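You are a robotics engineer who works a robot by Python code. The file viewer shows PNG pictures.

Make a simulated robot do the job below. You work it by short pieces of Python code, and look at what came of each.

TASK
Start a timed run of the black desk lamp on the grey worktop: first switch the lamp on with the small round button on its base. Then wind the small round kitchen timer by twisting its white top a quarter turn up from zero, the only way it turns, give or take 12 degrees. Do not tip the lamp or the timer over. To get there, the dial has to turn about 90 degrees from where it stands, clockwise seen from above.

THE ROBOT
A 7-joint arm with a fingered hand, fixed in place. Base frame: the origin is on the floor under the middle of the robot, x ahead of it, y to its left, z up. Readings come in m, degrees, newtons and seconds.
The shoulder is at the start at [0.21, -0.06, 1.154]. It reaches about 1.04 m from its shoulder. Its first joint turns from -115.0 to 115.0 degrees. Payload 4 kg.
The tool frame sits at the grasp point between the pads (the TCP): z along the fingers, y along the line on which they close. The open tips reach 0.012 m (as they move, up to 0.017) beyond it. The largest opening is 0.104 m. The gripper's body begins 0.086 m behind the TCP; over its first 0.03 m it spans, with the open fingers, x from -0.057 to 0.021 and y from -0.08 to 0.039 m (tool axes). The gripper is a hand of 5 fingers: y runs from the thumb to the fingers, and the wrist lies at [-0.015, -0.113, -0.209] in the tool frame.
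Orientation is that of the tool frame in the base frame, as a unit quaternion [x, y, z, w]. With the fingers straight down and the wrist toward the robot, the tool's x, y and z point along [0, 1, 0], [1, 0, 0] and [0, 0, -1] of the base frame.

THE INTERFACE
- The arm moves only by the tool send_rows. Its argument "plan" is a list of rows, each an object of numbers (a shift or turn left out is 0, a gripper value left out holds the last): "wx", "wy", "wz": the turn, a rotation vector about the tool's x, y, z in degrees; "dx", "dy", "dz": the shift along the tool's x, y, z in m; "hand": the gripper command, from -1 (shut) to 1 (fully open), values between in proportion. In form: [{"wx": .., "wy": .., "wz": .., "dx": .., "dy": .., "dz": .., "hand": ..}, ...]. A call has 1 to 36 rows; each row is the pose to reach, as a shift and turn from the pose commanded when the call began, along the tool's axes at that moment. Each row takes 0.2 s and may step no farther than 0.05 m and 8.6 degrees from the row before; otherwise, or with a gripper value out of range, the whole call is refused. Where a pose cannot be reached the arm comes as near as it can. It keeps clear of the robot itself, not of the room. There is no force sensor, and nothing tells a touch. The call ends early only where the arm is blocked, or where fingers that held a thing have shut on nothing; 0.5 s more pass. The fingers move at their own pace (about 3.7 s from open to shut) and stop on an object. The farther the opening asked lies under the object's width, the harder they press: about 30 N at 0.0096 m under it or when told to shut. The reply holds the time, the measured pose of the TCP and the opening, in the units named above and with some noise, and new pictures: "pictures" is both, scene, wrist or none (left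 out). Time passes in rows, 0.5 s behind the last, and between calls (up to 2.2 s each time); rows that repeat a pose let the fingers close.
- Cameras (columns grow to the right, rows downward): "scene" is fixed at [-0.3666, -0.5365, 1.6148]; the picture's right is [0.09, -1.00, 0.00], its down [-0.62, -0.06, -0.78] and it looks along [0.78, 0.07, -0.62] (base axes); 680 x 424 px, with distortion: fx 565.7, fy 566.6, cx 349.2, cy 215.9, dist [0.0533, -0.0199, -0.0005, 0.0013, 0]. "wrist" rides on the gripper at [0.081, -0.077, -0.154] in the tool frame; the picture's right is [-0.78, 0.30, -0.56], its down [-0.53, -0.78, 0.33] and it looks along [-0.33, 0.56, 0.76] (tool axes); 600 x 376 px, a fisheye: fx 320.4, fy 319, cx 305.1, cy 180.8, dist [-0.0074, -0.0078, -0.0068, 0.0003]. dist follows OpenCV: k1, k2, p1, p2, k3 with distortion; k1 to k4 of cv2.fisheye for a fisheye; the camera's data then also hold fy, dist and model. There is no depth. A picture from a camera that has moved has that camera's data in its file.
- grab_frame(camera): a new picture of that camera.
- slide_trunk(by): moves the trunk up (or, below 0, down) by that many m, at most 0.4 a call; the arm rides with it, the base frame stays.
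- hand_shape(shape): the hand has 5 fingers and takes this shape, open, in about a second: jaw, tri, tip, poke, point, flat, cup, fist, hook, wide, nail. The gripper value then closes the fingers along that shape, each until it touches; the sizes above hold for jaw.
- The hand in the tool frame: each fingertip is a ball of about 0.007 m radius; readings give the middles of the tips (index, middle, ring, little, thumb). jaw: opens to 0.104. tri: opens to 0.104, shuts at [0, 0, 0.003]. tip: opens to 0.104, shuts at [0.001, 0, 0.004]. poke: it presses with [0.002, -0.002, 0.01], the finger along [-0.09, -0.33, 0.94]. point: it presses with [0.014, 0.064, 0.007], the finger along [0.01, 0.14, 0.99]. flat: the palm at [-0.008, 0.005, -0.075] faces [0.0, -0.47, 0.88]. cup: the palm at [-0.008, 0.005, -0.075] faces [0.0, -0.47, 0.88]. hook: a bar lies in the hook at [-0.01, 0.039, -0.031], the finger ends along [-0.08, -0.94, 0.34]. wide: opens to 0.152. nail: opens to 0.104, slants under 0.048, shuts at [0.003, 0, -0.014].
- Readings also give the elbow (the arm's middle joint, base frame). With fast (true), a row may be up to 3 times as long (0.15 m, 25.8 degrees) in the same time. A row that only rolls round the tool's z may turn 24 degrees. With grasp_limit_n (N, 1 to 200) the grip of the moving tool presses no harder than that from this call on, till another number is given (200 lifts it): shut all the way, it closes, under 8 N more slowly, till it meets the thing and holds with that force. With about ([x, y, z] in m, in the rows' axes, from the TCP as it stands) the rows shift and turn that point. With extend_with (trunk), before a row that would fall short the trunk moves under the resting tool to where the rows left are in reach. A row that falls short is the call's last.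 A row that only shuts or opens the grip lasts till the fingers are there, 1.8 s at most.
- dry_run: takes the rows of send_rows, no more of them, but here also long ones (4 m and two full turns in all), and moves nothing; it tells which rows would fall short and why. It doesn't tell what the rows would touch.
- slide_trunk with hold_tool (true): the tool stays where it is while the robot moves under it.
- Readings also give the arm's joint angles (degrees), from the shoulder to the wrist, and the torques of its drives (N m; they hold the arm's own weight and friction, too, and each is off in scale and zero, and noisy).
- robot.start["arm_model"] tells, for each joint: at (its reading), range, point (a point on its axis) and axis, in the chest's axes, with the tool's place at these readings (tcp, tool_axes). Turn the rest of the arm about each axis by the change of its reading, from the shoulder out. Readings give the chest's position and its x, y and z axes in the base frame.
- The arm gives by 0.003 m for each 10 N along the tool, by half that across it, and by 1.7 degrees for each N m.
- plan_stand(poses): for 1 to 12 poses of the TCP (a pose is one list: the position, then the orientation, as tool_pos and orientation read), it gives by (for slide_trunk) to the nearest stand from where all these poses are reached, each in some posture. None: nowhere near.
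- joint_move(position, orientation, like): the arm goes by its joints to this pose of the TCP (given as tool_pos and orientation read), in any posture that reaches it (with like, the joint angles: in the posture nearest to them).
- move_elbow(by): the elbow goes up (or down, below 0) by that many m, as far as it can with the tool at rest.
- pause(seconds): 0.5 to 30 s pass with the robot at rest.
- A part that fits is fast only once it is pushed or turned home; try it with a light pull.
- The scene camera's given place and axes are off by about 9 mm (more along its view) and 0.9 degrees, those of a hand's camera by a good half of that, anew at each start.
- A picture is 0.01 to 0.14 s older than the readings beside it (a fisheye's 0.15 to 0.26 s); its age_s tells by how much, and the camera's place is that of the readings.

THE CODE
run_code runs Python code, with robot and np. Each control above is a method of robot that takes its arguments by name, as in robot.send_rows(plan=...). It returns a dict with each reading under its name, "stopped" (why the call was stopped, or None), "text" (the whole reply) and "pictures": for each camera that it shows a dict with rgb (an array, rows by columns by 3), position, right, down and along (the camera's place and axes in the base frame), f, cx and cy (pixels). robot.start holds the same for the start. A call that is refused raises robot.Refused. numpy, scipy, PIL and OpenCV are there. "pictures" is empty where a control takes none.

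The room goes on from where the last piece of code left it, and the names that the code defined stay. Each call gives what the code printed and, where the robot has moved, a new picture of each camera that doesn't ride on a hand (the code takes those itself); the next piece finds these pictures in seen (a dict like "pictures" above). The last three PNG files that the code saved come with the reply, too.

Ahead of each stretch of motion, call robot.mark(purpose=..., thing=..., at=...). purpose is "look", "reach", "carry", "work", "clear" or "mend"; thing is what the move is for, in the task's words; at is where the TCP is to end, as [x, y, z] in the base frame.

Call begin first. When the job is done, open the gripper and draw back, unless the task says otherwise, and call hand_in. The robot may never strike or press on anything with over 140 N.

Request:
begin()

```text
The code runs in /workdir/runs/start0.
time_s: 0.0
tool_pos: [0.6554, -0.1085, 1.1424]
orientation: [0.707, 0.708, -0.001, -0.001]
grip_width: 0.1037
shape: jaw
fingertips: [[0.0065, 0.0578, 0.0027], [-0.0102, 0.0591, 0.0039], [-0.0282, 0.0581, -0.0007], [-0.043, 0.0575, -0.0187], [0.0006, -0.0589, 0.0016]]
joint angles: [106.0, 6.8, 99.2, 133.7, -7.4, 10.8, -2.2]
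joint torques: [0.31, -0.3, 1.45, -8.43, 0.03, -0.96, 0.11]
elbow: [0.2349, -0.1125, 1.5749]
trunk travel left (down, up): [-0.689, 0.221]
chest position: [0.2107, -0.0007, 1.1537]
chest axes: [[1.0, 0.0, -0.0007], [0.0, 1.0, 0.0004], [0.0007, -0.0004, 1.0]]
at 0 s; pictures: scene
```

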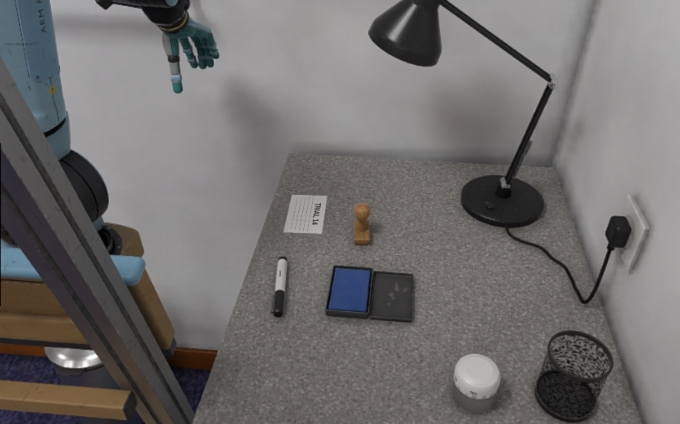

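```python
import json, cv2
from PIL import Image
s=robot.start
for k,v in s.items():
    if k not in('pictures','text'): print(k,v)
for c,p in s['pictures'].items():
    print(c,{k:v for k,v in p.items() if k!='rgb'})
r=robot.grab_frame(camera='scene'); print(r.keys())
sc=r['pictures']['scene']
r=robot.grab_frame(camera='wrist'); w=r['pictures']['wrist']
print({k:v for k,v in w.items() if k!='rgb'})
Image.fromarray(sc['rgb']).resize((1360*1,848),Image.LANCZOS).save('scene.png')
Image.fromarray(w['rgb']).resize((1200,752),Image.LANCZOS).save('wrist.png')
```

```text
stopped None
time_s 0.0
tool_pos [0.6554, -0.1085, 1.1424]
orientation [0.707, 0.708, -0.001, -0.001]
grip_width 0.1037
shape jaw
fingertips [[0.0065, 0.0578, 0.0027], [-0.0102, 0.0591, 0.0039], [-0.0282, 0.0581, -0.0007], [-0.043, 0.0575, -0.0187], [0.0006, -0.0589, 0.0016]]
joint angles [106.0, 6.8, 99.2, 133.7, -7.4, 10.8, -2.2]
joint torques [0.31, -0.3, 1.45, -8.43, 0.03, -0.96, 0.11]
elbow [0.2349, -0.1125, 1.5749]
trunk travel left (down, up) [-0.689, 0.221]
chest position [0.2107, -0.0007, 1.1537]
chest axes [[1.0, 0.0, -0.0007], [0.0, 1.0, 0.0004], [0.0007, -0.0004, 1.0]]
arm_model {'at': [106.01, 6.84, 99.19, 133.69, -7.36, 10.78, -2.22], 'range': [[-112.0, 112.0], [-18.0, 155.0], [-147.0, 147.0], [2.0, 147.0], [-164.0, 164.0], [-115.0, 115.0], [-172.0, 172.0]], 'point': [[-0.0007, -0.0596, -0.0995], [-0.0008, -0.0596, 0.0005], [-0.0051, -0.0741, 0.1268], [0.0247, -0.1128, 0.4223], [0.1404, -0.1203, 0.3708], [0.3298, -0.1223, 0.1991], [0.372, -0.1224, 0.1432]], 'axis': [[0.0007, -0.0004, -1.0], [0.9612, -0.2758, 0.0008], [-0.0335, -0.1141, 0.9929], [0.1167, 0.9862, 0.1173], [0.741, -0.0078, -0.6715], [0.031, 0.9993, 0.0226], [0.6023, -0.0006, -0.7982]], 'slides': [False, False, False, False, False,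 False, False], 'tcp': [0.4434, -0.1075, -0.01], 'tool_axes': [[0.0, 1.0, -0.0008], [1.0, 0.0, 0.0007], [0.0007, -0.0008, -1.0]]}
scene {'position': array([-0.3666, -0.5365,  1.6148]), 'right': array([ 0.0929, -0.9957,  0.    ]), 'down': array([-0.618 , -0.0577, -0.784 ]), 'along': array([ 0.7806,  0.0729, -0.6207]), 'f': 565.7, 'cx': 349.2, 'cy': 215.9, 'fy': 566.6, 'dist': array([ 0.0533, -0.0199, -0.0005,  0.0013,  0.    ]), 'model': 'radial', 'age_s': 0.036}
wrist {'position': array([ 0.5783, -0.028 ,  1.2978]), 'right': array([ 0.2961, -0.7763,  0.5566]), 'down': array([-0.7773, -0.5344, -0.332 ]), 'along': array([ 0.5552, -0.3343, -0.7616]), 'f': 320.4, 'cx': 305.1, 'cy': 180.8, 'fy': 319.0, 'dist': array([-0.0074, -0.0078, -0.0068,  0.0003]), 'model': 'fisheye', 'age_s': 0.244}
dict_keys(['stopped', 'text', 'taken', 'pictures'])
{'position': array([ 0.5783, -0.028 ,  1.2978]), 'right': array([ 0.2961, -0.7763,  0.5566]), 'down': array([-0.7773, -0.5344, -0.332 ]), 'along': array([ 0.5552, -0.3343, -0.7616]), 'f': 320.4, 'cx': 305.1, 'cy': 180.8, 'fy': 319.0, 'dist': array([-0.0074, -0.0078, -0.0068,  0.0003]), 'model': 'fisheye', 'age_s': 0.244}
at 0 s; pictures: scene.png, wrist.png
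```

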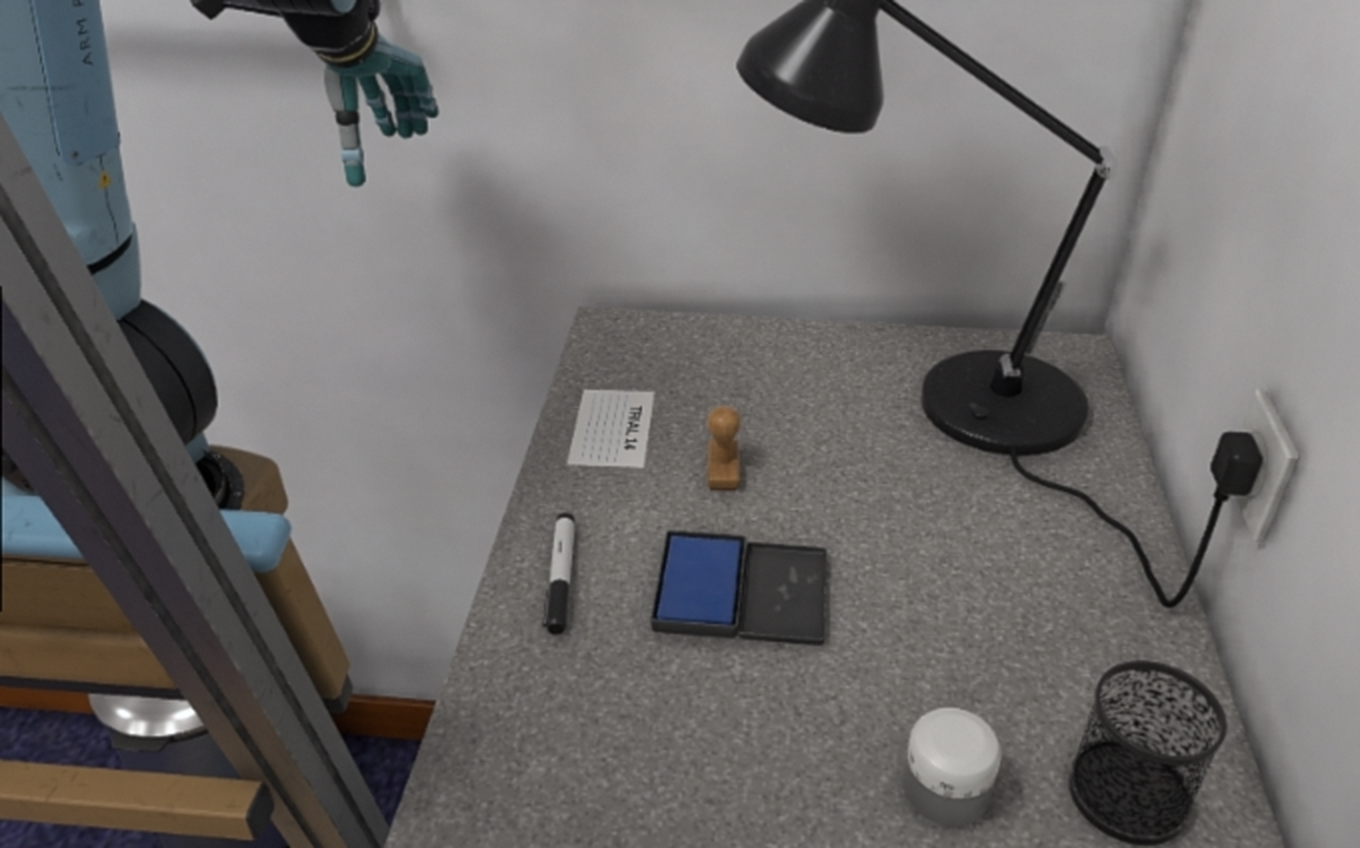

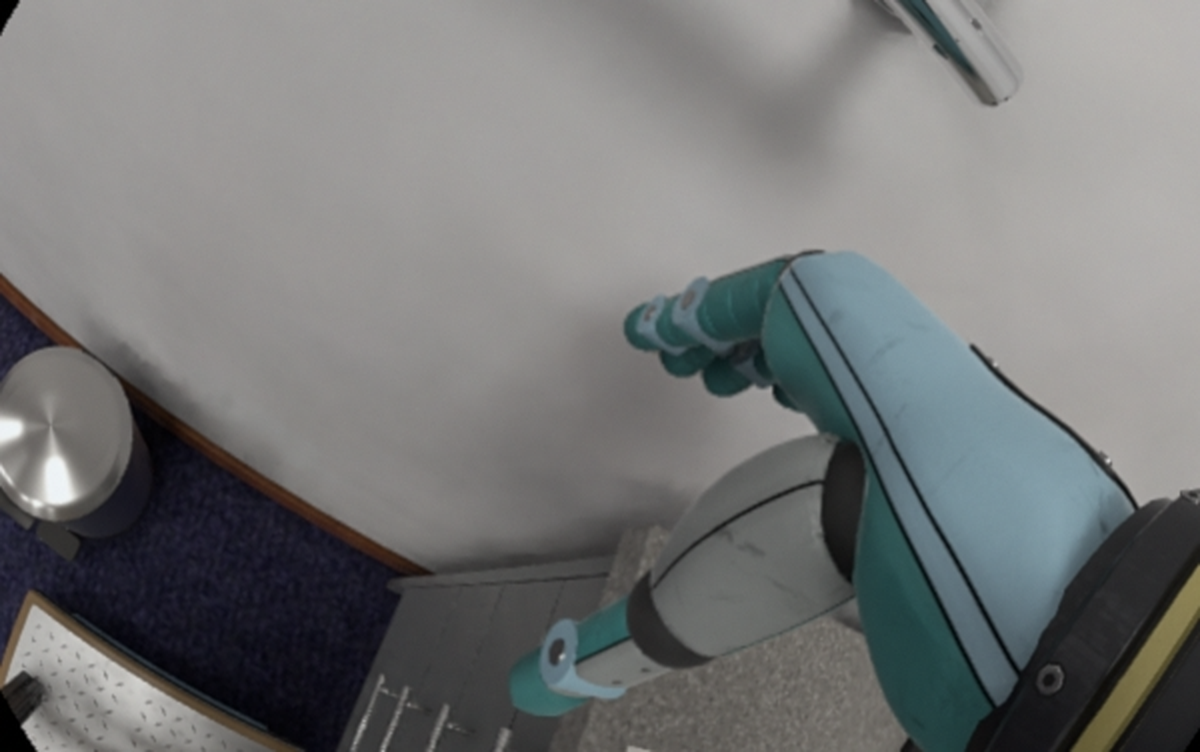

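```python
from scipy.spatial.transform import Rotation as Rot, Slerp
def Kof(p): return np.array([[p['f'],0,p['cx']],[0,p['fy'],p['cy']],[0,0,1.]])
def Rof(p): return np.array([p['right'],p['down'],p['along']]).T
def ray(p,uv):
    pts=np.array(uv,float).reshape(-1,1,2)
    if p['model']=='fisheye': n=cv2.fisheye.undistortPoints(pts,Kof(p),np.array(p['dist']))
    else: n=cv2.undistortPoints(pts,Kof(p),np.array(p['dist']))
    n=n.reshape(-1,2); d=np.c_[n,np.ones(len(n))]@Rof(p).T
    d/=np.linalg.norm(d,axis=1,keepdims=True)
    return d[0] if np.ndim(uv)==1 else d
def proj(p,X):
    X=np.array(X,float); one=X.ndim==1
    c=(X.reshape(-1,3)-p['position'])@Rof(p)
    if p['model']=='fisheye': u,_=cv2.fisheye.projectPoints(c.reshape(-1,1,3),np.zeros(3),np.zeros(3),Kof(p),np.array(p['dist']))
    else: u,_=cv2.projectPoints(c.reshape(-1,1,3),np.zeros(3),np.zeros(3),Kof(p),np.array(p['dist']))
    u=u.reshape(-1,2); return u[0] if one else u
def onz(p,uv,z):
    d=ray(p,uv); o=p['position']
    return o+d*((z-o[2])/d[...,2])[...,None] if d.ndim>1 else o+d*(z-o[2])/d[2]
def tri(obs):
    A=np.zeros((3,3));b=np.zeros(3)
    for p,uv in obs:
        d=ray(p,uv);M=np.eye(3)-np.outer(d,d);A+=M;b+=M@p['position']
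    X=np.linalg.solve(A,b)
    return X,[np.round(proj(p,X)-uv,1) for p,uv in obs]
def avg(cam,n=8):
    L=[robot.grab_frame(camera=cam)['pictures'][cam] for i in range(n)]
    p=dict(L[-1]); p['rgb']=np.mean([l['rgb'].astype(float) for l in L],0)
    for k in('position','right','down','along'): p[k]=np.mean([l[k] for l in L],0)
    return p
def crop(p,x0,y0,x1,y1,s,name,gamma=1,marks=[],grid=10):
    im=np.clip(255*(np.asarray(p['rgb'],float)/255)**gamma,0,255).astype(np.uint8)
    im=np.array(Image.fromarray(im).crop((x0,y0,x1,y1)).resize(((x1-x0)*s,(y1-y0)*s),Image.BICUBIC))
    f=lambda u,v:(int(round((u-x0+.5)*s)),int(round((v-y0+.5)*s)))
    if grid:
      for u in range((x0//grid+1)*grid,x1,grid):
        a=f(u,y0); cv2.line(im,(a[0],0),(a[0],8),(255,255,0),1); cv2.putText(im,str(u),(a[0]-12,20),0,.35,(255,255,0),1)
      for v in range((y0//grid+1)*grid,y1,grid):
        a=f(x0,v); cv2.line(im,(0,a[1]),(8,a[1]),(255,255,0),1); cv2.putText(im,str(v),(10,a[1]+4),0,.35,(255,255,0),1)
    for m in marks: cv2.circle(im,f(*m),2,(255,0,0),-1)
    Image.fromarray(im).save(name)
S0=avg('scene',16); W0=avg('wrist',8)
crop(S0,450,150,560,240,10,'a.png',gamma=.55)
crop(S0,440,340,520,424,10,'b.png',gamma=1.3)
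crop(W0,260,240,460,376,6,'c.png')
```

```text
at 0 s; pictures: a.png, b.png, c.png
```

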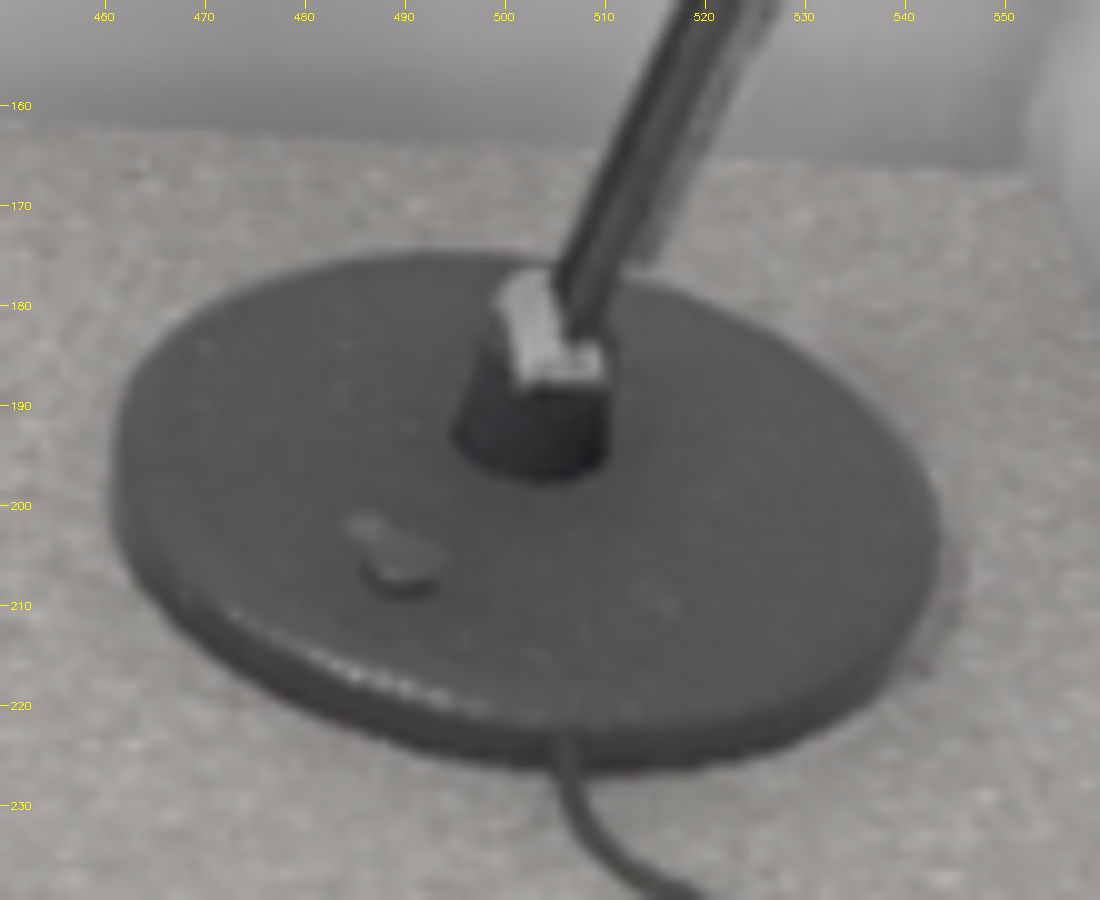

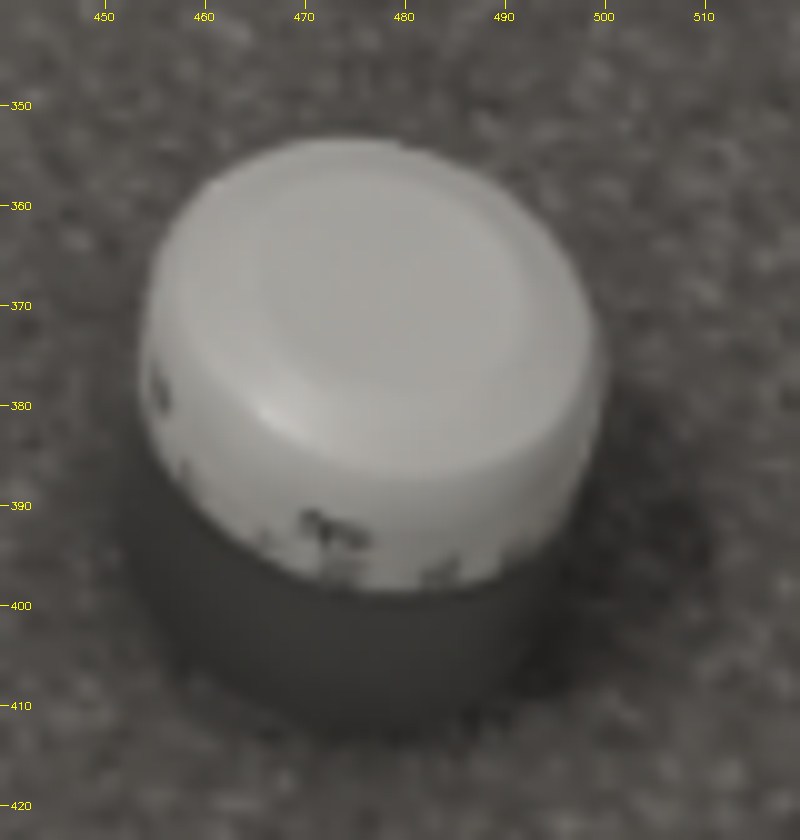

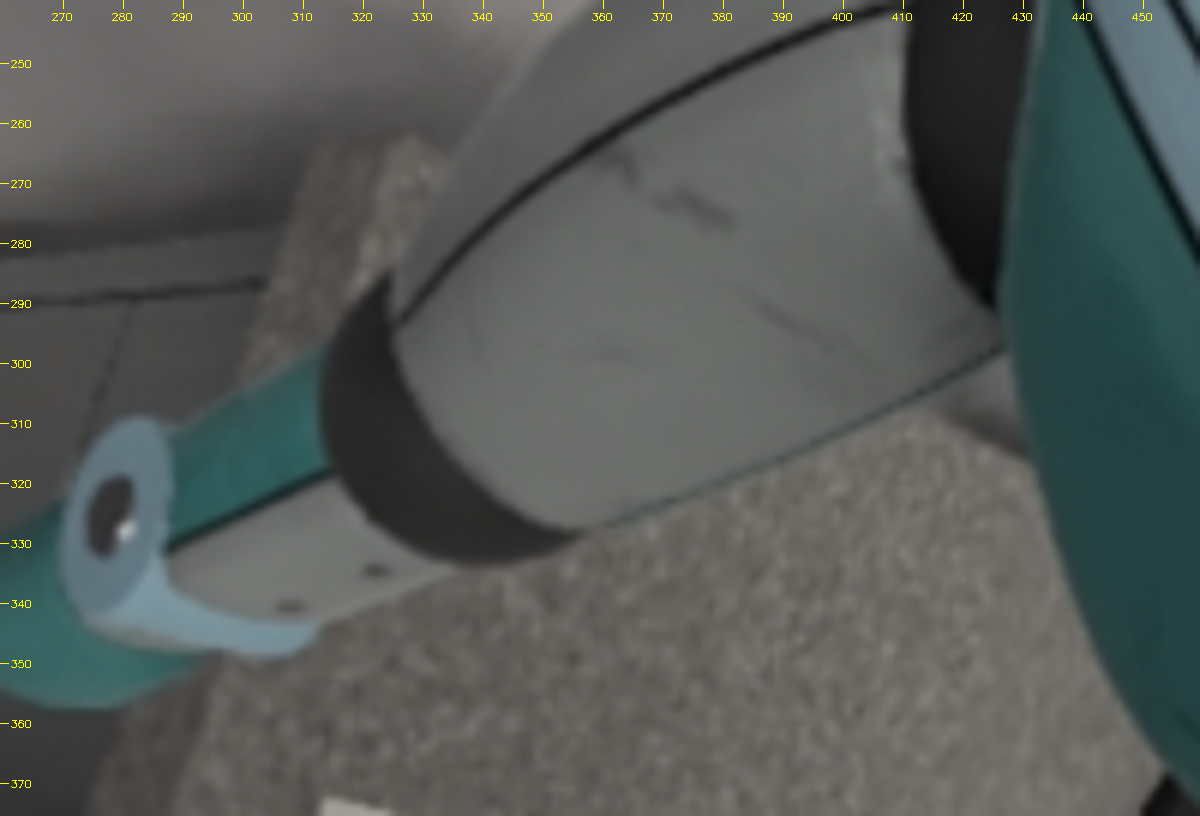

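```python
crop(S0,270,140,350,240,9,'a.png')
print(tri([(S0,(290,153)),(W0,(326.5,261.5))]))
print(tri([(S0,(291.5,194.5)),(W0,(313.5,372.5))]))
def cur(r):
    return np.array(r['tool_pos']),Rot.from_quat(r['orientation'])
P,R=cur(s)
tips=P+R.apply(s['fingertips'])
crop(S0,140,0,240,110,8,'b.png',marks=proj(S0,tips))
crop(W0,200,100,450,376,4,'c.png',marks=proj(W0,tips),grid=20)
for z in(.75,.8,.85,.9):
    print(z,onz(S0,(490,205),z+.025),onz(S0,(477.5,369),z+.06),onz(S0,[(290,153),(553,167),(194,423),(643,423)],z))
```

```text
(array([ 0.76422605, -0.2893356 ,  0.89562778]), [array([-0.1,  0. ]), array([ 0.1, -0. ])])
(array([ 0.59010042, -0.3233718 ,  0.90245946]), [array([-0.2,  0.2]), array([ 0.4, -0.1])])
0.75 [ 0.76401605 -0.77606286  0.775     ] [ 0.24878539 -0.69798696  0.81      ] [[ 0.99339839 -0.23933272  0.75      ]
 [ 0.98721954 -0.97062006  0.75      ]
 [ 0.14131062 -0.22778983  0.75      ]
 [ 0.2143523  -0.97262868  0.75      ]]
0.8 [ 0.69670145 -0.76179977  0.825     ] [ 0.2105532  -0.68795422  0.86      ] [[ 0.91476759 -0.256514    0.8       ]
 [ 0.90894598 -0.94552061  0.8       ]
 [ 0.11194484 -0.24563848  0.8       ]
 [ 0.18076347 -0.9474131   0.8       ]]
0.85 [ 0.62938685 -0.74753668  0.875     ] [ 0.17232101 -0.67792148  0.91      ] [[ 0.83613678 -0.27369527  0.85      ]
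 [ 0.83067241 -0.92042116  0.85      ]
 [ 0.08257905 -0.26348712  0.85      ]
 [ 0.14717465 -0.92219752  0.85      ]]
0.9 [ 0.56207224 -0.73327359  0.925     ] [ 0.13408881 -0.66788874  0.96      ] [[ 0.75750598 -0.29087654  0.9       ]
 [ 0.75239885 -0.89532171  0.9       ]
 [ 0.05321327 -0.28133577  0.9       ]
 [ 0.11358582 -0.89698194  0.9       ]]
at 0 s; pictures: a.png, b.png, c.png
```

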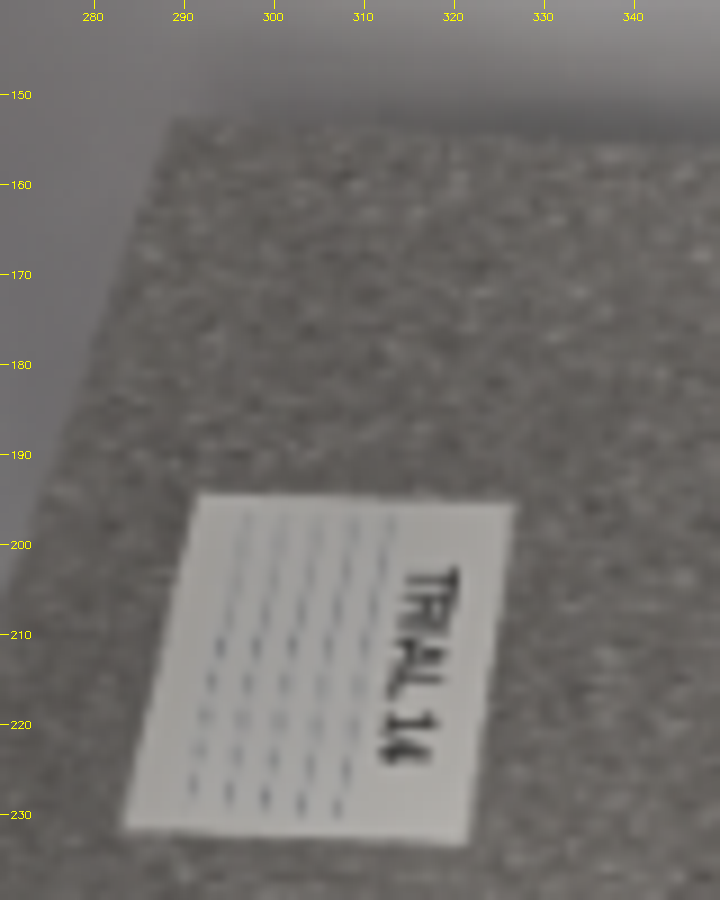

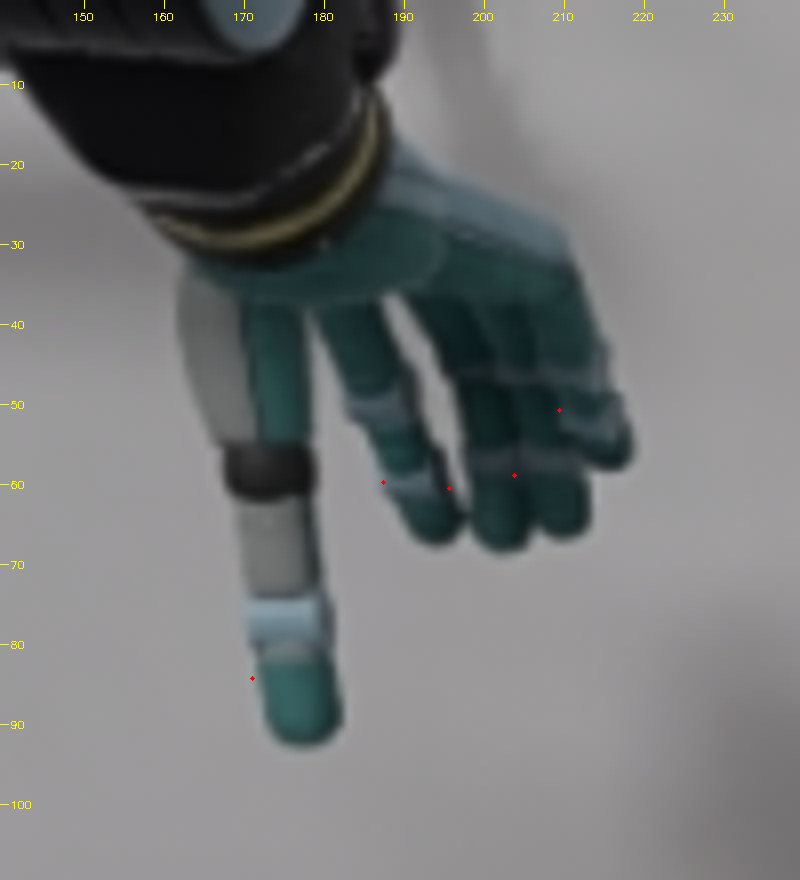

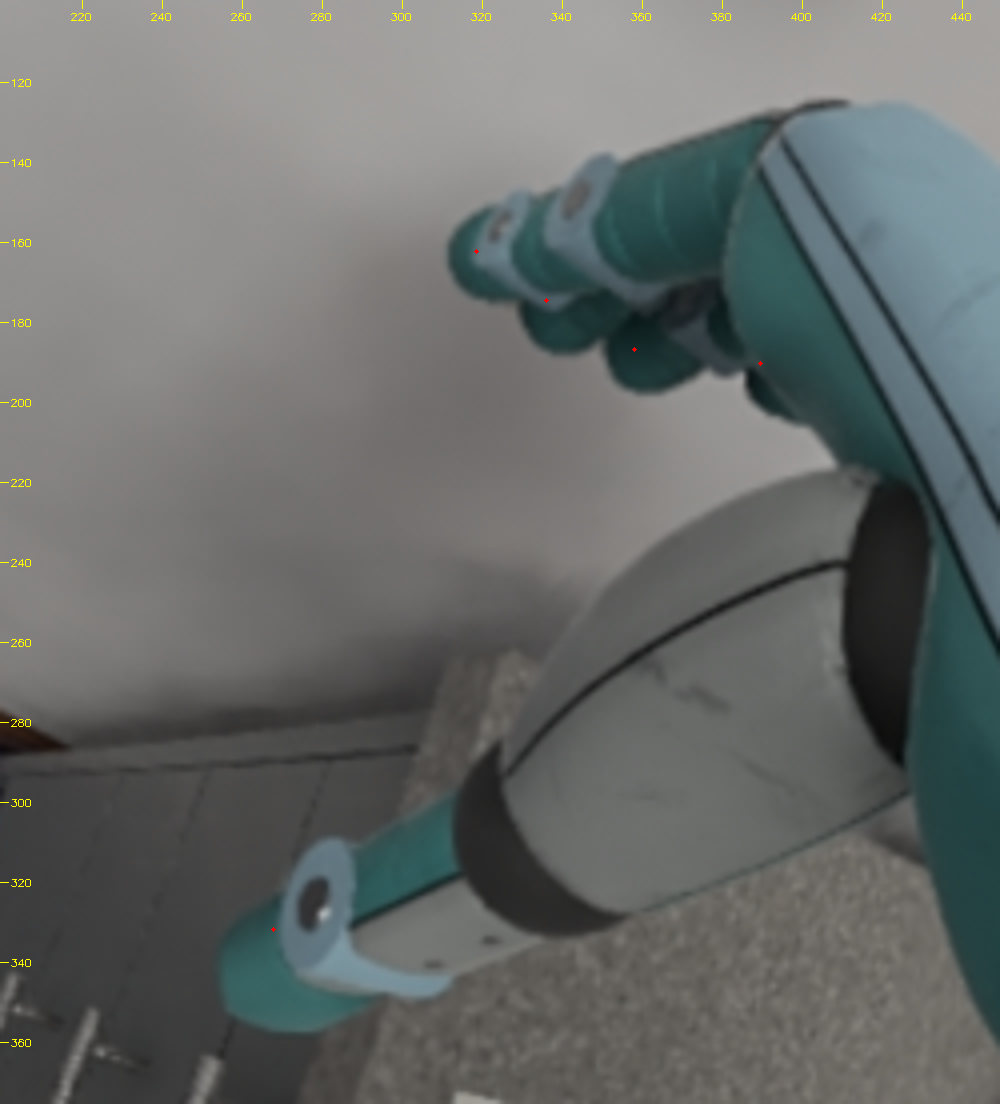

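```python
from scipy.optimize import least_squares
np.set_printoptions(precision=4,suppress=True,linewidth=150)
def corr(p,x):
    q=dict(p); M=Rof(p); U,_,V=np.linalg.svd(M); M=U@V
    q['position']=p['position']+M@x[3:6]
    M=M@Rot.from_rotvec(x[:3]).as_matrix()
    q['right'],q['down'],q['along']=M.T
    return q
obs0=np.array([(194,63.8),(202.3,64.6),(209.8,63),(215.3,54.6),(177.5,88.5)])
tips0=tips.copy()
f=lambda x: np.r_[((proj(corr(S0,x),tips0)-obs0)/.8).ravel(),x[:3]/np.radians(.55),x[3:]/np.array([.005,.005,.008])]
xs=least_squares(f,np.zeros(6)).x; print(xs,f(xs))
S=corr(S0,xs)
print(tri([(S,(289,152.5)),(W0,(326.5,261.5))]),tri([(S,(291.5,194.3)),(W0,(313.5,372.5))]))
zt=.9
print('button',onz(S,(490,205),zt+.025),'base',onz(S,[(502,198),(461,196),(543,202)],zt+.02),'post',onz(S,(502.5,193),zt+.02))
print('timer',onz(S,(477.5,369),zt+.06),'cup',onz(S,[(566,395),(536,392),(597,398)],zt),onz(S,[(580,356),(547,352),(613,360)],zt+.09))
print(onz(S,[(290,153),(553,167),(194,423),(643,423)],zt))
def onx(p,uv,x):
    d=ray(p,uv);return p['position']+d*(x-p['position'][0])/d[0]
for x in(.5,.56,.63,.68): print(x,'elbow',onx(S,(551,82),x),'head',onx(S,(370,33),x),onx(S,(435,64),x),onx(S,(430,0),x))
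print('stamp',onz(S,(362,240),zt))
def yawR(deg):  # tool z down, tool y at azimuth deg
    a=np.radians(deg); y=np.array([np.cos(a),np.sin(a),0]); z=np.array([0,0,-1.]); return Rot.from_matrix(np.c_[np.cross(y,z),y,z])
CP,CR=np.array(s['tool_pos']),yawR(0)
def rows_for(poses,hands=None):
    out=[]
    for i,(p,r) in enumerate(poses):
        d=CR.inv().apply(p-CP); w=np.degrees((CR.inv()*r).as_rotvec())
        row=dict(dx=float(d[0]),dy=float(d[1]),dz=float(d[2]),wx=float(w[0]),wy=float(w[1]),wz=float(w[2]))
        if hands is not None and hands[i] is not None: row['hand']=float(hands[i])
        out.append(row)
    return out
from math import comb
def path(ctrl,R1,n,P0=None,R0=None):
    P0=CP if P0 is None else P0; R0=CR if R0 is None else R0
    C=np.array([P0]+[np.array(c,float) for c in ctrl]); k=len(C)-1
    tt=np.linspace(0,1,400); B=sum(comb(k,i)*(tt**i*(1-tt)**(k-i))[:,None]*C[i] for i in range(k+1))
    L=np.r_[0,np.cumsum(np.linalg.norm(np.diff(B,axis=0),axis=1))]+tt*1e-9
    rv=(R0.inv()*R1).as_rotvec(); out=[]
    for i in range(1,n+1):
        u=.5-.5*np.cos(np.pi*i/n)
        out.append((np.array([np.interp(u*L[-1],L,B[:,j]) for j in range(3)]),R0*Rot.from_rotvec(rv*u)))
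    return out
pl=path([(0.36,-0.30,1.13),(0.43,-0.62,1.04)],yawR(-45),22)
print(robot.dry_run(plan=rows_for(pl)))
```

```text
[ 0.0045 -0.0084  0.0004 -0.0015 -0.0012 -0.0018] [-0.3346  0.1099 -0.4407 -0.0951  0.2368 -0.0889  0.3745  0.2735  0.0556 -0.2605  0.47   -0.8796  0.0434 -0.2974 -0.2425 -0.2244]
(array([ 0.7555, -0.2773,  0.9121]), [array([ 0.3, -0.4]), array([-0.8,  0.2])]) (array([ 0.5888, -0.3135,  0.9132]), [array([ 0.4, -0.4]), array([-0.8,  0.2])])
button [ 0.5715 -0.7231  0.925 ] base [[ 0.6048 -0.7511  0.92  ]
 [ 0.6043 -0.6679  0.92  ]
 [ 0.5983 -0.8319  0.92  ]] post [ 0.6228 -0.7541  0.92  ]
timer [ 0.1393 -0.66    0.96  ] cup [[ 0.1532 -0.7942  0.9   ]
 [ 0.1537 -0.7523  0.9   ]
 [ 0.1529 -0.8369  0.9   ]] [[ 0.1518 -0.7925  0.99  ]
 [ 0.154  -0.75    0.99  ]
 [ 0.1497 -0.8343  0.99  ]]
[[ 0.7707 -0.2752  0.9   ]
 [ 0.7637 -0.8847  0.9   ]
 [ 0.0567 -0.2711  0.9   ]
 [ 0.1192 -0.8891  0.9   ]]
0.5 elbow [ 0.5    -0.7664  1.2243] head [ 0.5    -0.479   1.2951] [ 0.5    -0.5831  1.2485] [ 0.5    -0.5668  1.3463]
0.56 elbow [ 0.56   -0.7824  1.1972] head [ 0.56   -0.4751  1.2728] [ 0.56   -0.5865  1.2231] [ 0.56   -0.569   1.3276]
0.63 elbow [ 0.63   -0.801   1.1655] head [ 0.63   -0.4706  1.2468] [ 0.63   -0.5903  1.1933] [ 0.63   -0.5716  1.3058]
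0.68 elbow [ 0.68   -0.8144  1.1428] head [ 0.68   -0.4674  1.2283] [ 0.68   -0.5931  1.1721] [ 0.68   -0.5734  1.2902]
stamp [ 0.4684 -0.4727  0.9   ]
{'stopped': None, 'text': 'would fall short: row 9, 10, 11, 12, 13, 14, 15, 16, 17, 18, 19, 20, 21, 22 (row 9: joint 1, 4 at its end (1 is at the shoulder); short by 0.01 m and 1.0 degrees; another posture of the arm reaches the last pose; with extend_with the robot looks for a place from which the rows are in reach)\nfingertips at the last pose, as now bent (base frame): [[0.474, -0.656, 1.038], [0.463, -0.669, 1.037], [0.451, -0.681, 1.041], [0.439, -0.69, 1.06], [0.387, -0.578, 1.039]]', 'would fall short': 'row 9, 10, 11, 12, 13, 14, 15, 16, 17, 18, 19, 20, 21, 22 (row 9: joint 1, 4 at its end (1 is at the shoulder); short by 0.01 m and 1.0 degrees; another posture of the arm reaches the last pose; with extend_with the robot looks for a place from which the rows are in reach)', 'fingertips at the last pose, as now bent (base frame)': [[0.474, -0.656, 1.038], [0.463, -0.669, 1.037], [0.451, -0.681, 1.041], [0.439, -0.69, 1.06], [0.387, -0.578, 1.039]], 'pictures': {}}
at 0 s; pictures: scene
```

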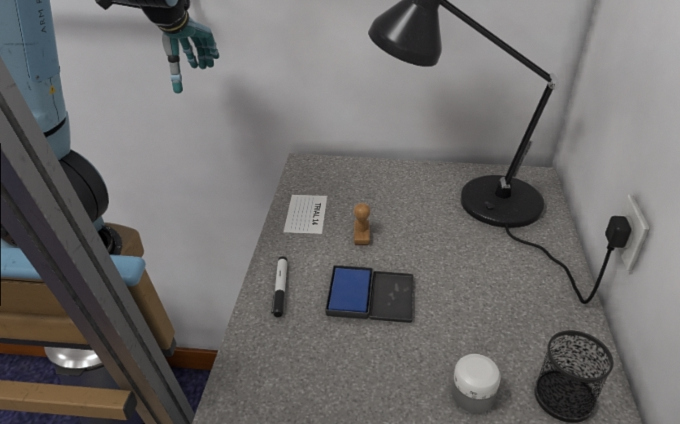

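```python
def toolR(yaw,tilt=0):  # tilt>0: fingers lean forward (wrist lower, further back)
    return yawR(yaw)*Rot.from_rotvec([-np.radians(tilt),0,0])
print(toolR(0,10).apply([0,0,1]))
WR=np.array([-0.015,-0.113,-0.209]); CAM=np.array([0.081,-0.077,-0.154])
for ctrl,R1 in [([(0.46,-0.33,1.10),(0.46,-0.62,1.04)],toolR(-35,8)),
                ([(0.50,-0.30,1.10),(0.42,-0.45,1.05),(0.47,-0.65,1.03)],toolR(-35,8)),
                ([(0.50,-0.30,1.10),(0.42,-0.45,1.05),(0.47,-0.65,1.03)],toolR(-45,8))]:
    pl=path(ctrl,R1,24)
    pl2=path([(0.55,-0.72,1.0),(0.56,-0.72,0.935)],R1,8,*pl[-1])
    print(robot.dry_run(plan=rows_for(pl+pl2))['text'])
    for H in([.56,-.53,1.27],[.63,-.53,1.245]):
        print([round(min(np.linalg.norm(p+r.apply(o)-H) for p,r in pl+pl2),3) for o in(WR,CAM,[0.02,.04,-.09])])
```

```text
[ 0.1736  0.     -0.9848]
would fall short: row 11, 12, 13, 14, 15, 16, 17, 18, 19, 20, 21, 22, 23, 24, 25, 26, 27, 28, 29, 30, 31, 32 (row 11: the arm would meet the robot's body; short by 0.035 m and 2.0 degrees; another posture of the arm reaches the last pose; with extend_with the robot looks for a place from which the rows are in reach)
fingertips at the last pose, as now bent (base frame): [[0.61, -0.748, 0.941], [0.601, -0.762, 0.94], [0.591, -0.776, 0.944], [0.578, -0.786, 0.963], [0.511, -0.686, 0.926]]
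[np.float64(0.2), np.float64(0.145), np.float64(0.129)]
[np.float64(0.25), np.float64(0.178), np.float64(0.157)]
would fall short: row 10, 11, 12, 13, 14, 15, 16, 17, 18, 19, 20, 21, 22, 23, 24, 25, 26, 27, 28, 29, 30, 31, 32 (row 10: the arm would meet the robot's body; short by 0.017 m and 1.0 degrees; another posture of the arm reaches the last pose; with extend_with the robot looks for a place from which the rows are in reach)
fingertips at the last pose, as now bent (base frame): [[0.61, -0.748, 0.941], [0.601, -0.762, 0.94], [0.591, -0.776, 0.944], [0.578, -0.786, 0.963], [0.511, -0.686, 0.926]]
[np.float64(0.203), np.float64(0.148), np.float64(0.146)]
[np.float64(0.251), np.float64(0.179), np.float64(0.173)]
would fall short: row 10, 11, 12, 13, 14, 15, 16, 17, 18, 19, 20, 21, 22, 23, 24, 25, 26, 27, 28, 29, 30, 31, 32 (row 10: the arm would meet the robot's body; short by 0.009 m and 1.0 degrees; another posture of the arm reaches the last pose; with extend_with the robot looks for a place from which the rows are in reach)
fingertips at the last pose, as now bent (base frame): [[0.604, -0.756, 0.941], [0.593, -0.769, 0.94], [0.58, -0.781, 0.944], [0.566, -0.788, 0.963], [0.518, -0.678, 0.926]]
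[np.float64(0.183), np.float64(0.135), np.float64(0.145)]
[np.float64(0.23), np.float64(0.162), np.float64(0.172)]
at 0 s; pictures: scene
```

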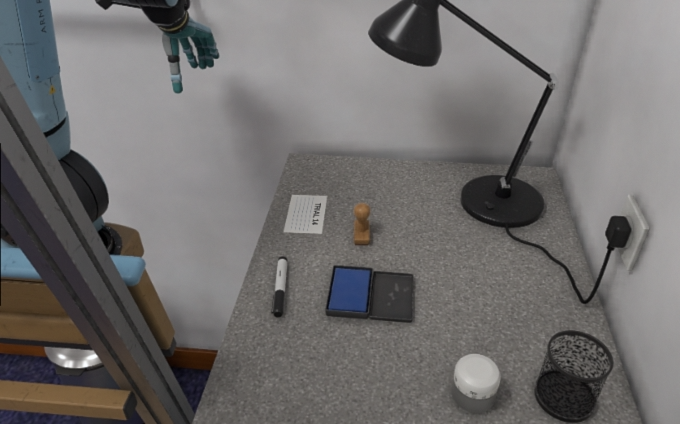

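```python
AM=s['arm_model']; CH=np.array(s['chest position'])
def fk(q,ch=None):
    ch=CH if ch is None else ch
    pts=np.array(AM['point']+[AM['tcp']],float); ax=np.array(AM['axis'],float); T=np.array(AM['tool_axes'],float)
    for i in range(7):
        r=Rot.from_rotvec(ax[i]/np.linalg.norm(ax[i])*np.radians(q[i]-AM['at'][i]))
        pts[i+1:]=pts[i]+r.apply(pts[i+1:]-pts[i]); T=r.apply(T)
        if i<6: ax[i+1:]=r.apply(ax[i+1:])
    return pts+ch,Rot.from_matrix(T.T)
print(fk(AM['at'])[0])
import itertools
for zc,xc,yaw in itertools.product([1.05,1.13,1.2],[0.46,0.52,0.58],[-15,-35]):
    R1=toolR(yaw,8)
    pl=path([(xc+.05,-0.33,zc),(xc-.06,-0.48,zc),(0.47,-0.65,1.03)],R1,24)
    pl2=path([(0.55,-0.72,1.0),(0.56,-0.72,0.935)],R1,8,*pl[-1])
    t=robot.dry_run(plan=rows_for(pl+pl2))['text'].split('\n')[0]
    print(zc,xc,yaw,t[t.find('('):][:90] if '(' in t else t,[float(round(min(np.linalg.norm(p+r.apply(o)-np.array([.6,-.53,1.255])) for p,r in pl+pl2),3)) for o in(WR,CAM,[0.02,.04,-.09])],round(min(np.linalg.norm(p+r.apply(WR)-[.21,-.06,1.154]) for p,r in pl),3))
```

```text
[[ 0.21   -0.0603  1.0542]
 [ 0.2099 -0.0603  1.1542]
 [ 0.2056 -0.0748  1.2805]
 [ 0.2354 -0.1135  1.576 ]
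 [ 0.3511 -0.121   1.5245]
 [ 0.5405 -0.123   1.3528]
 [ 0.5827 -0.1231  1.2969]
 [ 0.6541 -0.1082  1.1437]]
1.05 0.46 -15 (row 10: the arm would meet the robot's body; short by 0.02 m and 1.0 degrees; another pos [0.267, 0.198, 0.168] 0.334
1.05 0.46 -35 (row 10: the arm would meet the robot's body; short by 0.009 m and 1.0 degrees; another po [0.229, 0.164, 0.165] 0.325
1.05 0.52 -15 every row is in reach [0.242, 0.198, 0.145] 0.358
1.05 0.52 -35 every row is in reach [0.229, 0.164, 0.142] 0.35
1.05 0.58 -15 every row is in reach [0.202, 0.198, 0.129] 0.38
1.05 0.58 -35 every row is in reach [0.212, 0.164, 0.127] 0.376
1.13 0.46 -15 (row 10: the arm would meet the robot's body; short by 0.008 m and 0.0 degrees; another po [0.267, 0.198, 0.139] 0.355
1.13 0.46 -35 (row 11: the arm would meet the robot's body; short by 0.039 m and 2.0 degrees; another po [0.229, 0.164, 0.135] 0.348
1.13 0.52 -15 (row 11: the arm would meet the robot's body; short by 0.028 m and 1.0 degrees; another po [0.247, 0.198, 0.111] 0.376
1.13 0.52 -35 (row 11: the arm would meet the robot's body; short by 0.017 m and 1.0 degrees; another po [0.229, 0.164, 0.106] 0.371
1.13 0.58 -15 every row is in reach [0.208, 0.189, 0.089] 0.391
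1.13 0.58 -35 every row is in reach [0.215, 0.164, 0.084] 0.391
1.2 0.46 -15 (row 14: the arm would meet the robot's body; short by 0.041 m and 1.0 degrees; another po [0.267, 0.198, 0.124] 0.374
1.2 0.46 -35 (row 10: the arm would meet the robot's body; short by 0.006 m and 0.0 degrees; another po [0.229, 0.164, 0.12] 0.37
1.2 0.52 -15 (row 16: the arm would meet the robot's body; short by 0.017 m and 0.0 degrees; another po [0.26, 0.198, 0.091] 0.389
1.2 0.52 -35 (row 12: the arm would meet the robot's body; short by 0.03 m and 2.0 degrees; another pos [0.229, 0.164, 0.085] 0.387
1.2 0.58 -15 (row 18: the arm would meet the robot's body; short by 0.034 m and 1.0 degrees; another po [0.224, 0.186, 0.062] 0.392
1.2 0.58 -35 (row 13: the arm would meet the robot's body; short by 0.037 m and 2.0 degrees; another po [0.227, 0.164, 0.055] 0.392
at 0 s; pictures: scene
```

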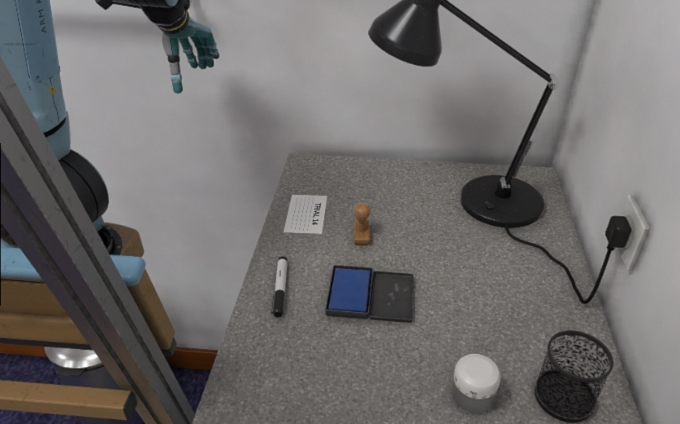

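```python
LOG=[]
def show(r):
    for k in('stopped','time_s','tool_pos','orientation','grip_width','fingertips','joint angles','joint torques','elbow','chest position'): print(k,r.get(k))
def go(poses,hands=None,**kw):
    global CP,CR,last
    r=robot.send_rows(plan=rows_for(poses,hands),**kw); last=r; LOG.append(r)
    CP,CR=np.array(poses[-1][0]),poses[-1][1]
    P,R=cur(r); show(r); print('err',P-CP,np.degrees((CR.inv()*R).as_rotvec()))
    if r['stopped']: print(r['text'])
    return r
R1=toolR(-25,8); goal=(0.47,-0.685,1.02)
pl=path([(0.58,-0.33,1.05),(0.455,-0.48,1.05),goal],R1,23)
t=robot.dry_run(plan=rows_for(pl+path([(0.55,-0.72,1.0),(0.56,-0.72,0.935)],R1,8,*pl[-1])))['text']; print(t)
if t.startswith('every'):
    robot.mark(purpose='reach',thing='small round button on the lamp base',at=list(goal))
    r=robot.hand_shape(shape='poke'); show(r); rA=r
    SA=avg('scene',8); WA=avg('wrist',6)
    r1=go(pl)
    S1=avg('scene',8); W1=avg('wrist',8)
    crop(W1,0,0,600,376,2,'a.png',grid=50,gamma=.8)
```

```text
would fall short: row 10 (row 10: joint 1 at its end (1 is at the shoulder); short by 0.007 m and 0.0 degrees; another posture of the arm reaches the last pose; with extend_with the robot looks for a place from which the rows are in reach)
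fingertips at the last pose, as now bent (base frame): [[0.614, -0.738, 0.941], [0.608, -0.754, 0.94], [0.6, -0.77, 0.944], [0.589, -0.781, 0.963], [0.506, -0.695, 0.926]]
at 0 s; pictures: scene
```

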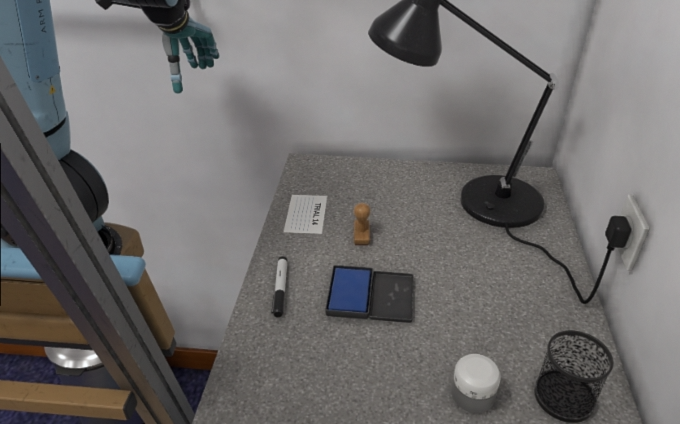

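```python
for zc,xc in itertools.product([1.02,1.05],[0.53,0.56,0.59]):
  res=[]
  for yaw,n in itertools.product([-20,-30,-40],[22,25,28]):
    R1=toolR(yaw,8)
    pl=path([(xc+.06,-0.33,zc),(xc-.08,-0.48,1.05),goal],R1,n)
    pl2=path([(0.55,-0.72,1.0),(0.56,-0.72,0.935)],R1,8,*pl[-1])
    t=robot.dry_run(plan=rows_for(pl+pl2))['text'].split('\n')[0]
    res.append('ok' if t.startswith('every') else t[t.find('short by')+9:][:5])
  print(zc,xc,res,[float(round(min(np.linalg.norm(p+r.apply(o)-np.array([.6,-.53,1.255])) for p,r in pl+pl2),3)) for o in(WR,CAM,[0.02,.04,-.09],[.02,0,-.13])])
Image.fromarray(np.zeros((8,8,3),np.uint8)).save('a.png')
```

```text
1.02 0.53 ['ok', 'ok', 'ok', 'ok', 'ok', 'ok', 'ok', 'ok', 'ok'] [0.222, 0.163, 0.147, 0.15]
1.02 0.56 ['ok', 'ok', 'ok', 'ok', 'ok', 'ok', 'ok', 'ok', 'ok'] [0.222, 0.163, 0.139, 0.136]
1.02 0.59 ['ok', 'ok', 'ok', 'ok', 'ok', 'ok', 'ok', 'ok', 'ok'] [0.208, 0.163, 0.132, 0.124]
1.05 0.53 ['ok', 'ok', 'ok', 'ok', 'ok', 'ok', 'ok', 'ok', 'ok'] [0.222, 0.163, 0.142, 0.147]
1.05 0.56 ['ok', 'ok', 'ok', 'ok', 'ok', 'ok', 'ok', 'ok', 'ok'] [0.222, 0.163, 0.134, 0.133]
1.05 0.59 ['ok', 'ok', 'ok', 'ok', 'ok', 'ok', 'ok', 'ok', 'ok'] [0.207, 0.163, 0.127, 0.12]
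at 0 s; pictures: scene, a.png
```

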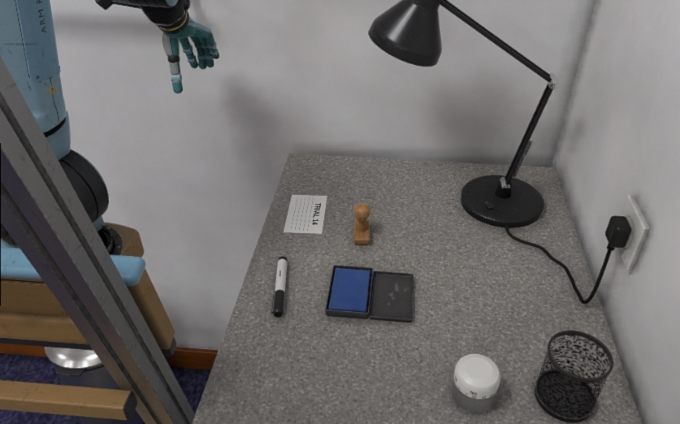

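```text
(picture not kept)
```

```python
R1=toolR(-25,8)
pl=path([(0.605,-0.33,1.03),(0.46,-0.48,1.05),goal],R1,24)
print(min(np.linalg.norm(p-[.468,-.473,.98]) for p,r in pl))
t=robot.dry_run(plan=rows_for(pl+path([(0.55,-0.72,1.0),(0.56,-0.72,0.935)],R1,8,*pl[-1])))['text']; print(t)
if t.startswith('every'):
    robot.mark(purpose='reach',thing='small round button on the lamp base',at=list(goal))
    r=robot.hand_shape(shape='poke'); show(r); rA=r
    SA=avg('scene',8); WA=avg('wrist',6)
    r1=go(pl)
    S1=avg('scene',8); W1=avg('wrist',8)
    crop(W1,0,0,600,376,2,'a.png',grid=50,gamma=.8)
```

```text
0.07243074998888523
every row is in reach
fingertips at the last pose, as now bent (base frame): [[0.614, -0.738, 0.941], [0.608, -0.754, 0.94], [0.6, -0.77, 0.944], [0.589, -0.781, 0.963], [0.506, -0.695, 0.926]]
stopped None
time_s 1.6
tool_pos [0.6542, -0.1095, 1.143]
orientation [0.707, 0.708, -0.001, -0.001]
grip_width 0.0001
fingertips [[0.002, 0.0056, 0.0042], [-0.0092, -0.0029, -0.0451], [-0.0246, -0.0082, -0.0515], [-0.0374, -0.0091, -0.057], [0.0106, 0.0003, -0.0373]]
joint angles [106.2, 6.9, 99.3, 133.7, -7.4, 10.9, -2.2]
joint torques [-0.49, -0.22, 1.04, -8.23, 0.01, -0.87, 0.03]
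elbow [0.2348, -0.1141, 1.5763]
chest position [0.2107, -0.0007, 1.1537]
stopped None
time_s 9.0
tool_pos [0.4688, -0.684, 1.0216]
orientation [0.841, 0.537, 0.037, 0.057]
grip_width 0.0001
fingertips [[0.0019, 0.0008, 0.0033], [-0.0094, -0.0035, -0.0464], [-0.025, -0.0068, -0.0551], [-0.038, -0.0087, -0.0624], [0.0067, -0.0028, -0.0414]]
joint angles [90.6, 40.6, 18.2, 96.7, -121.8, -27.9, 76.6]
joint torques [0.44, -23.92, 3.42, -7.23, 0.53, -0.18, 0.05]
elbow [0.2179, -0.3635, 1.4489]
chest position [0.2114, -0.0009, 1.1535]
err [-0.0012  0.001   0.0016] [ 0.2081  0.0745 -0.1134]
at 9 s; pictures: scene, a.png
```

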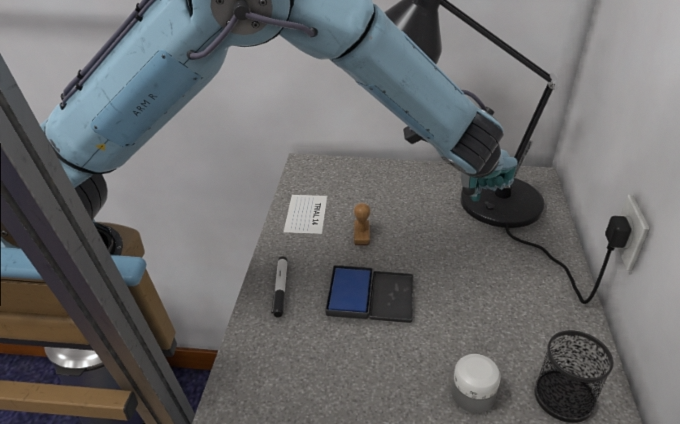

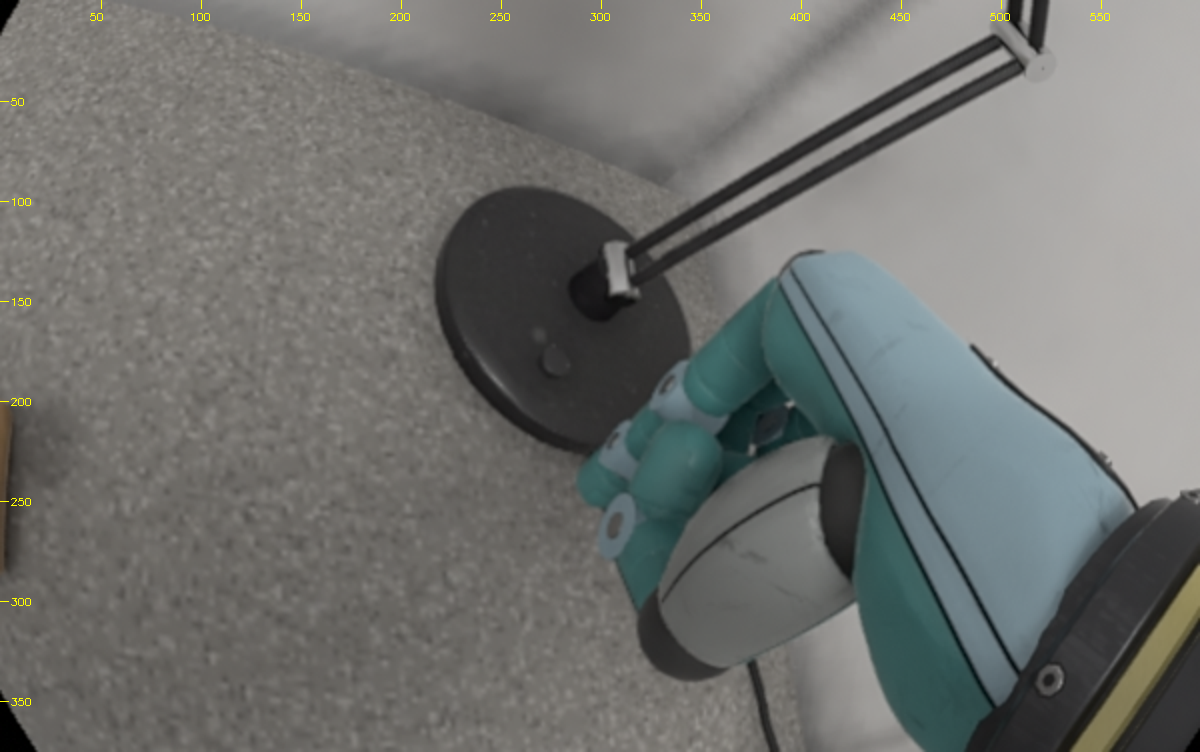

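```python
P,R=cur(r1); tips1=P+R.apply(r1['fingertips'])
print(proj(W1,tips1[0]),proj(S0,tips1[0]),proj(S,tips1[0]))
crop(W1,230,110,350,270,7,'a.png',gamma=.6,marks=[proj(W1,tips1[0])])
crop(S1,455,165,520,220,14,'b.png',gamma=.55,marks=[proj(S,tips1[0])])
crop(S0,520,60,580,180,8,'c.png',gamma=.8)
```

```text
[297.9989 237.9856] [474.4138 192.6118] [480.0737 195.7948]
at 9 s; pictures: a.png, b.png, c.png
```

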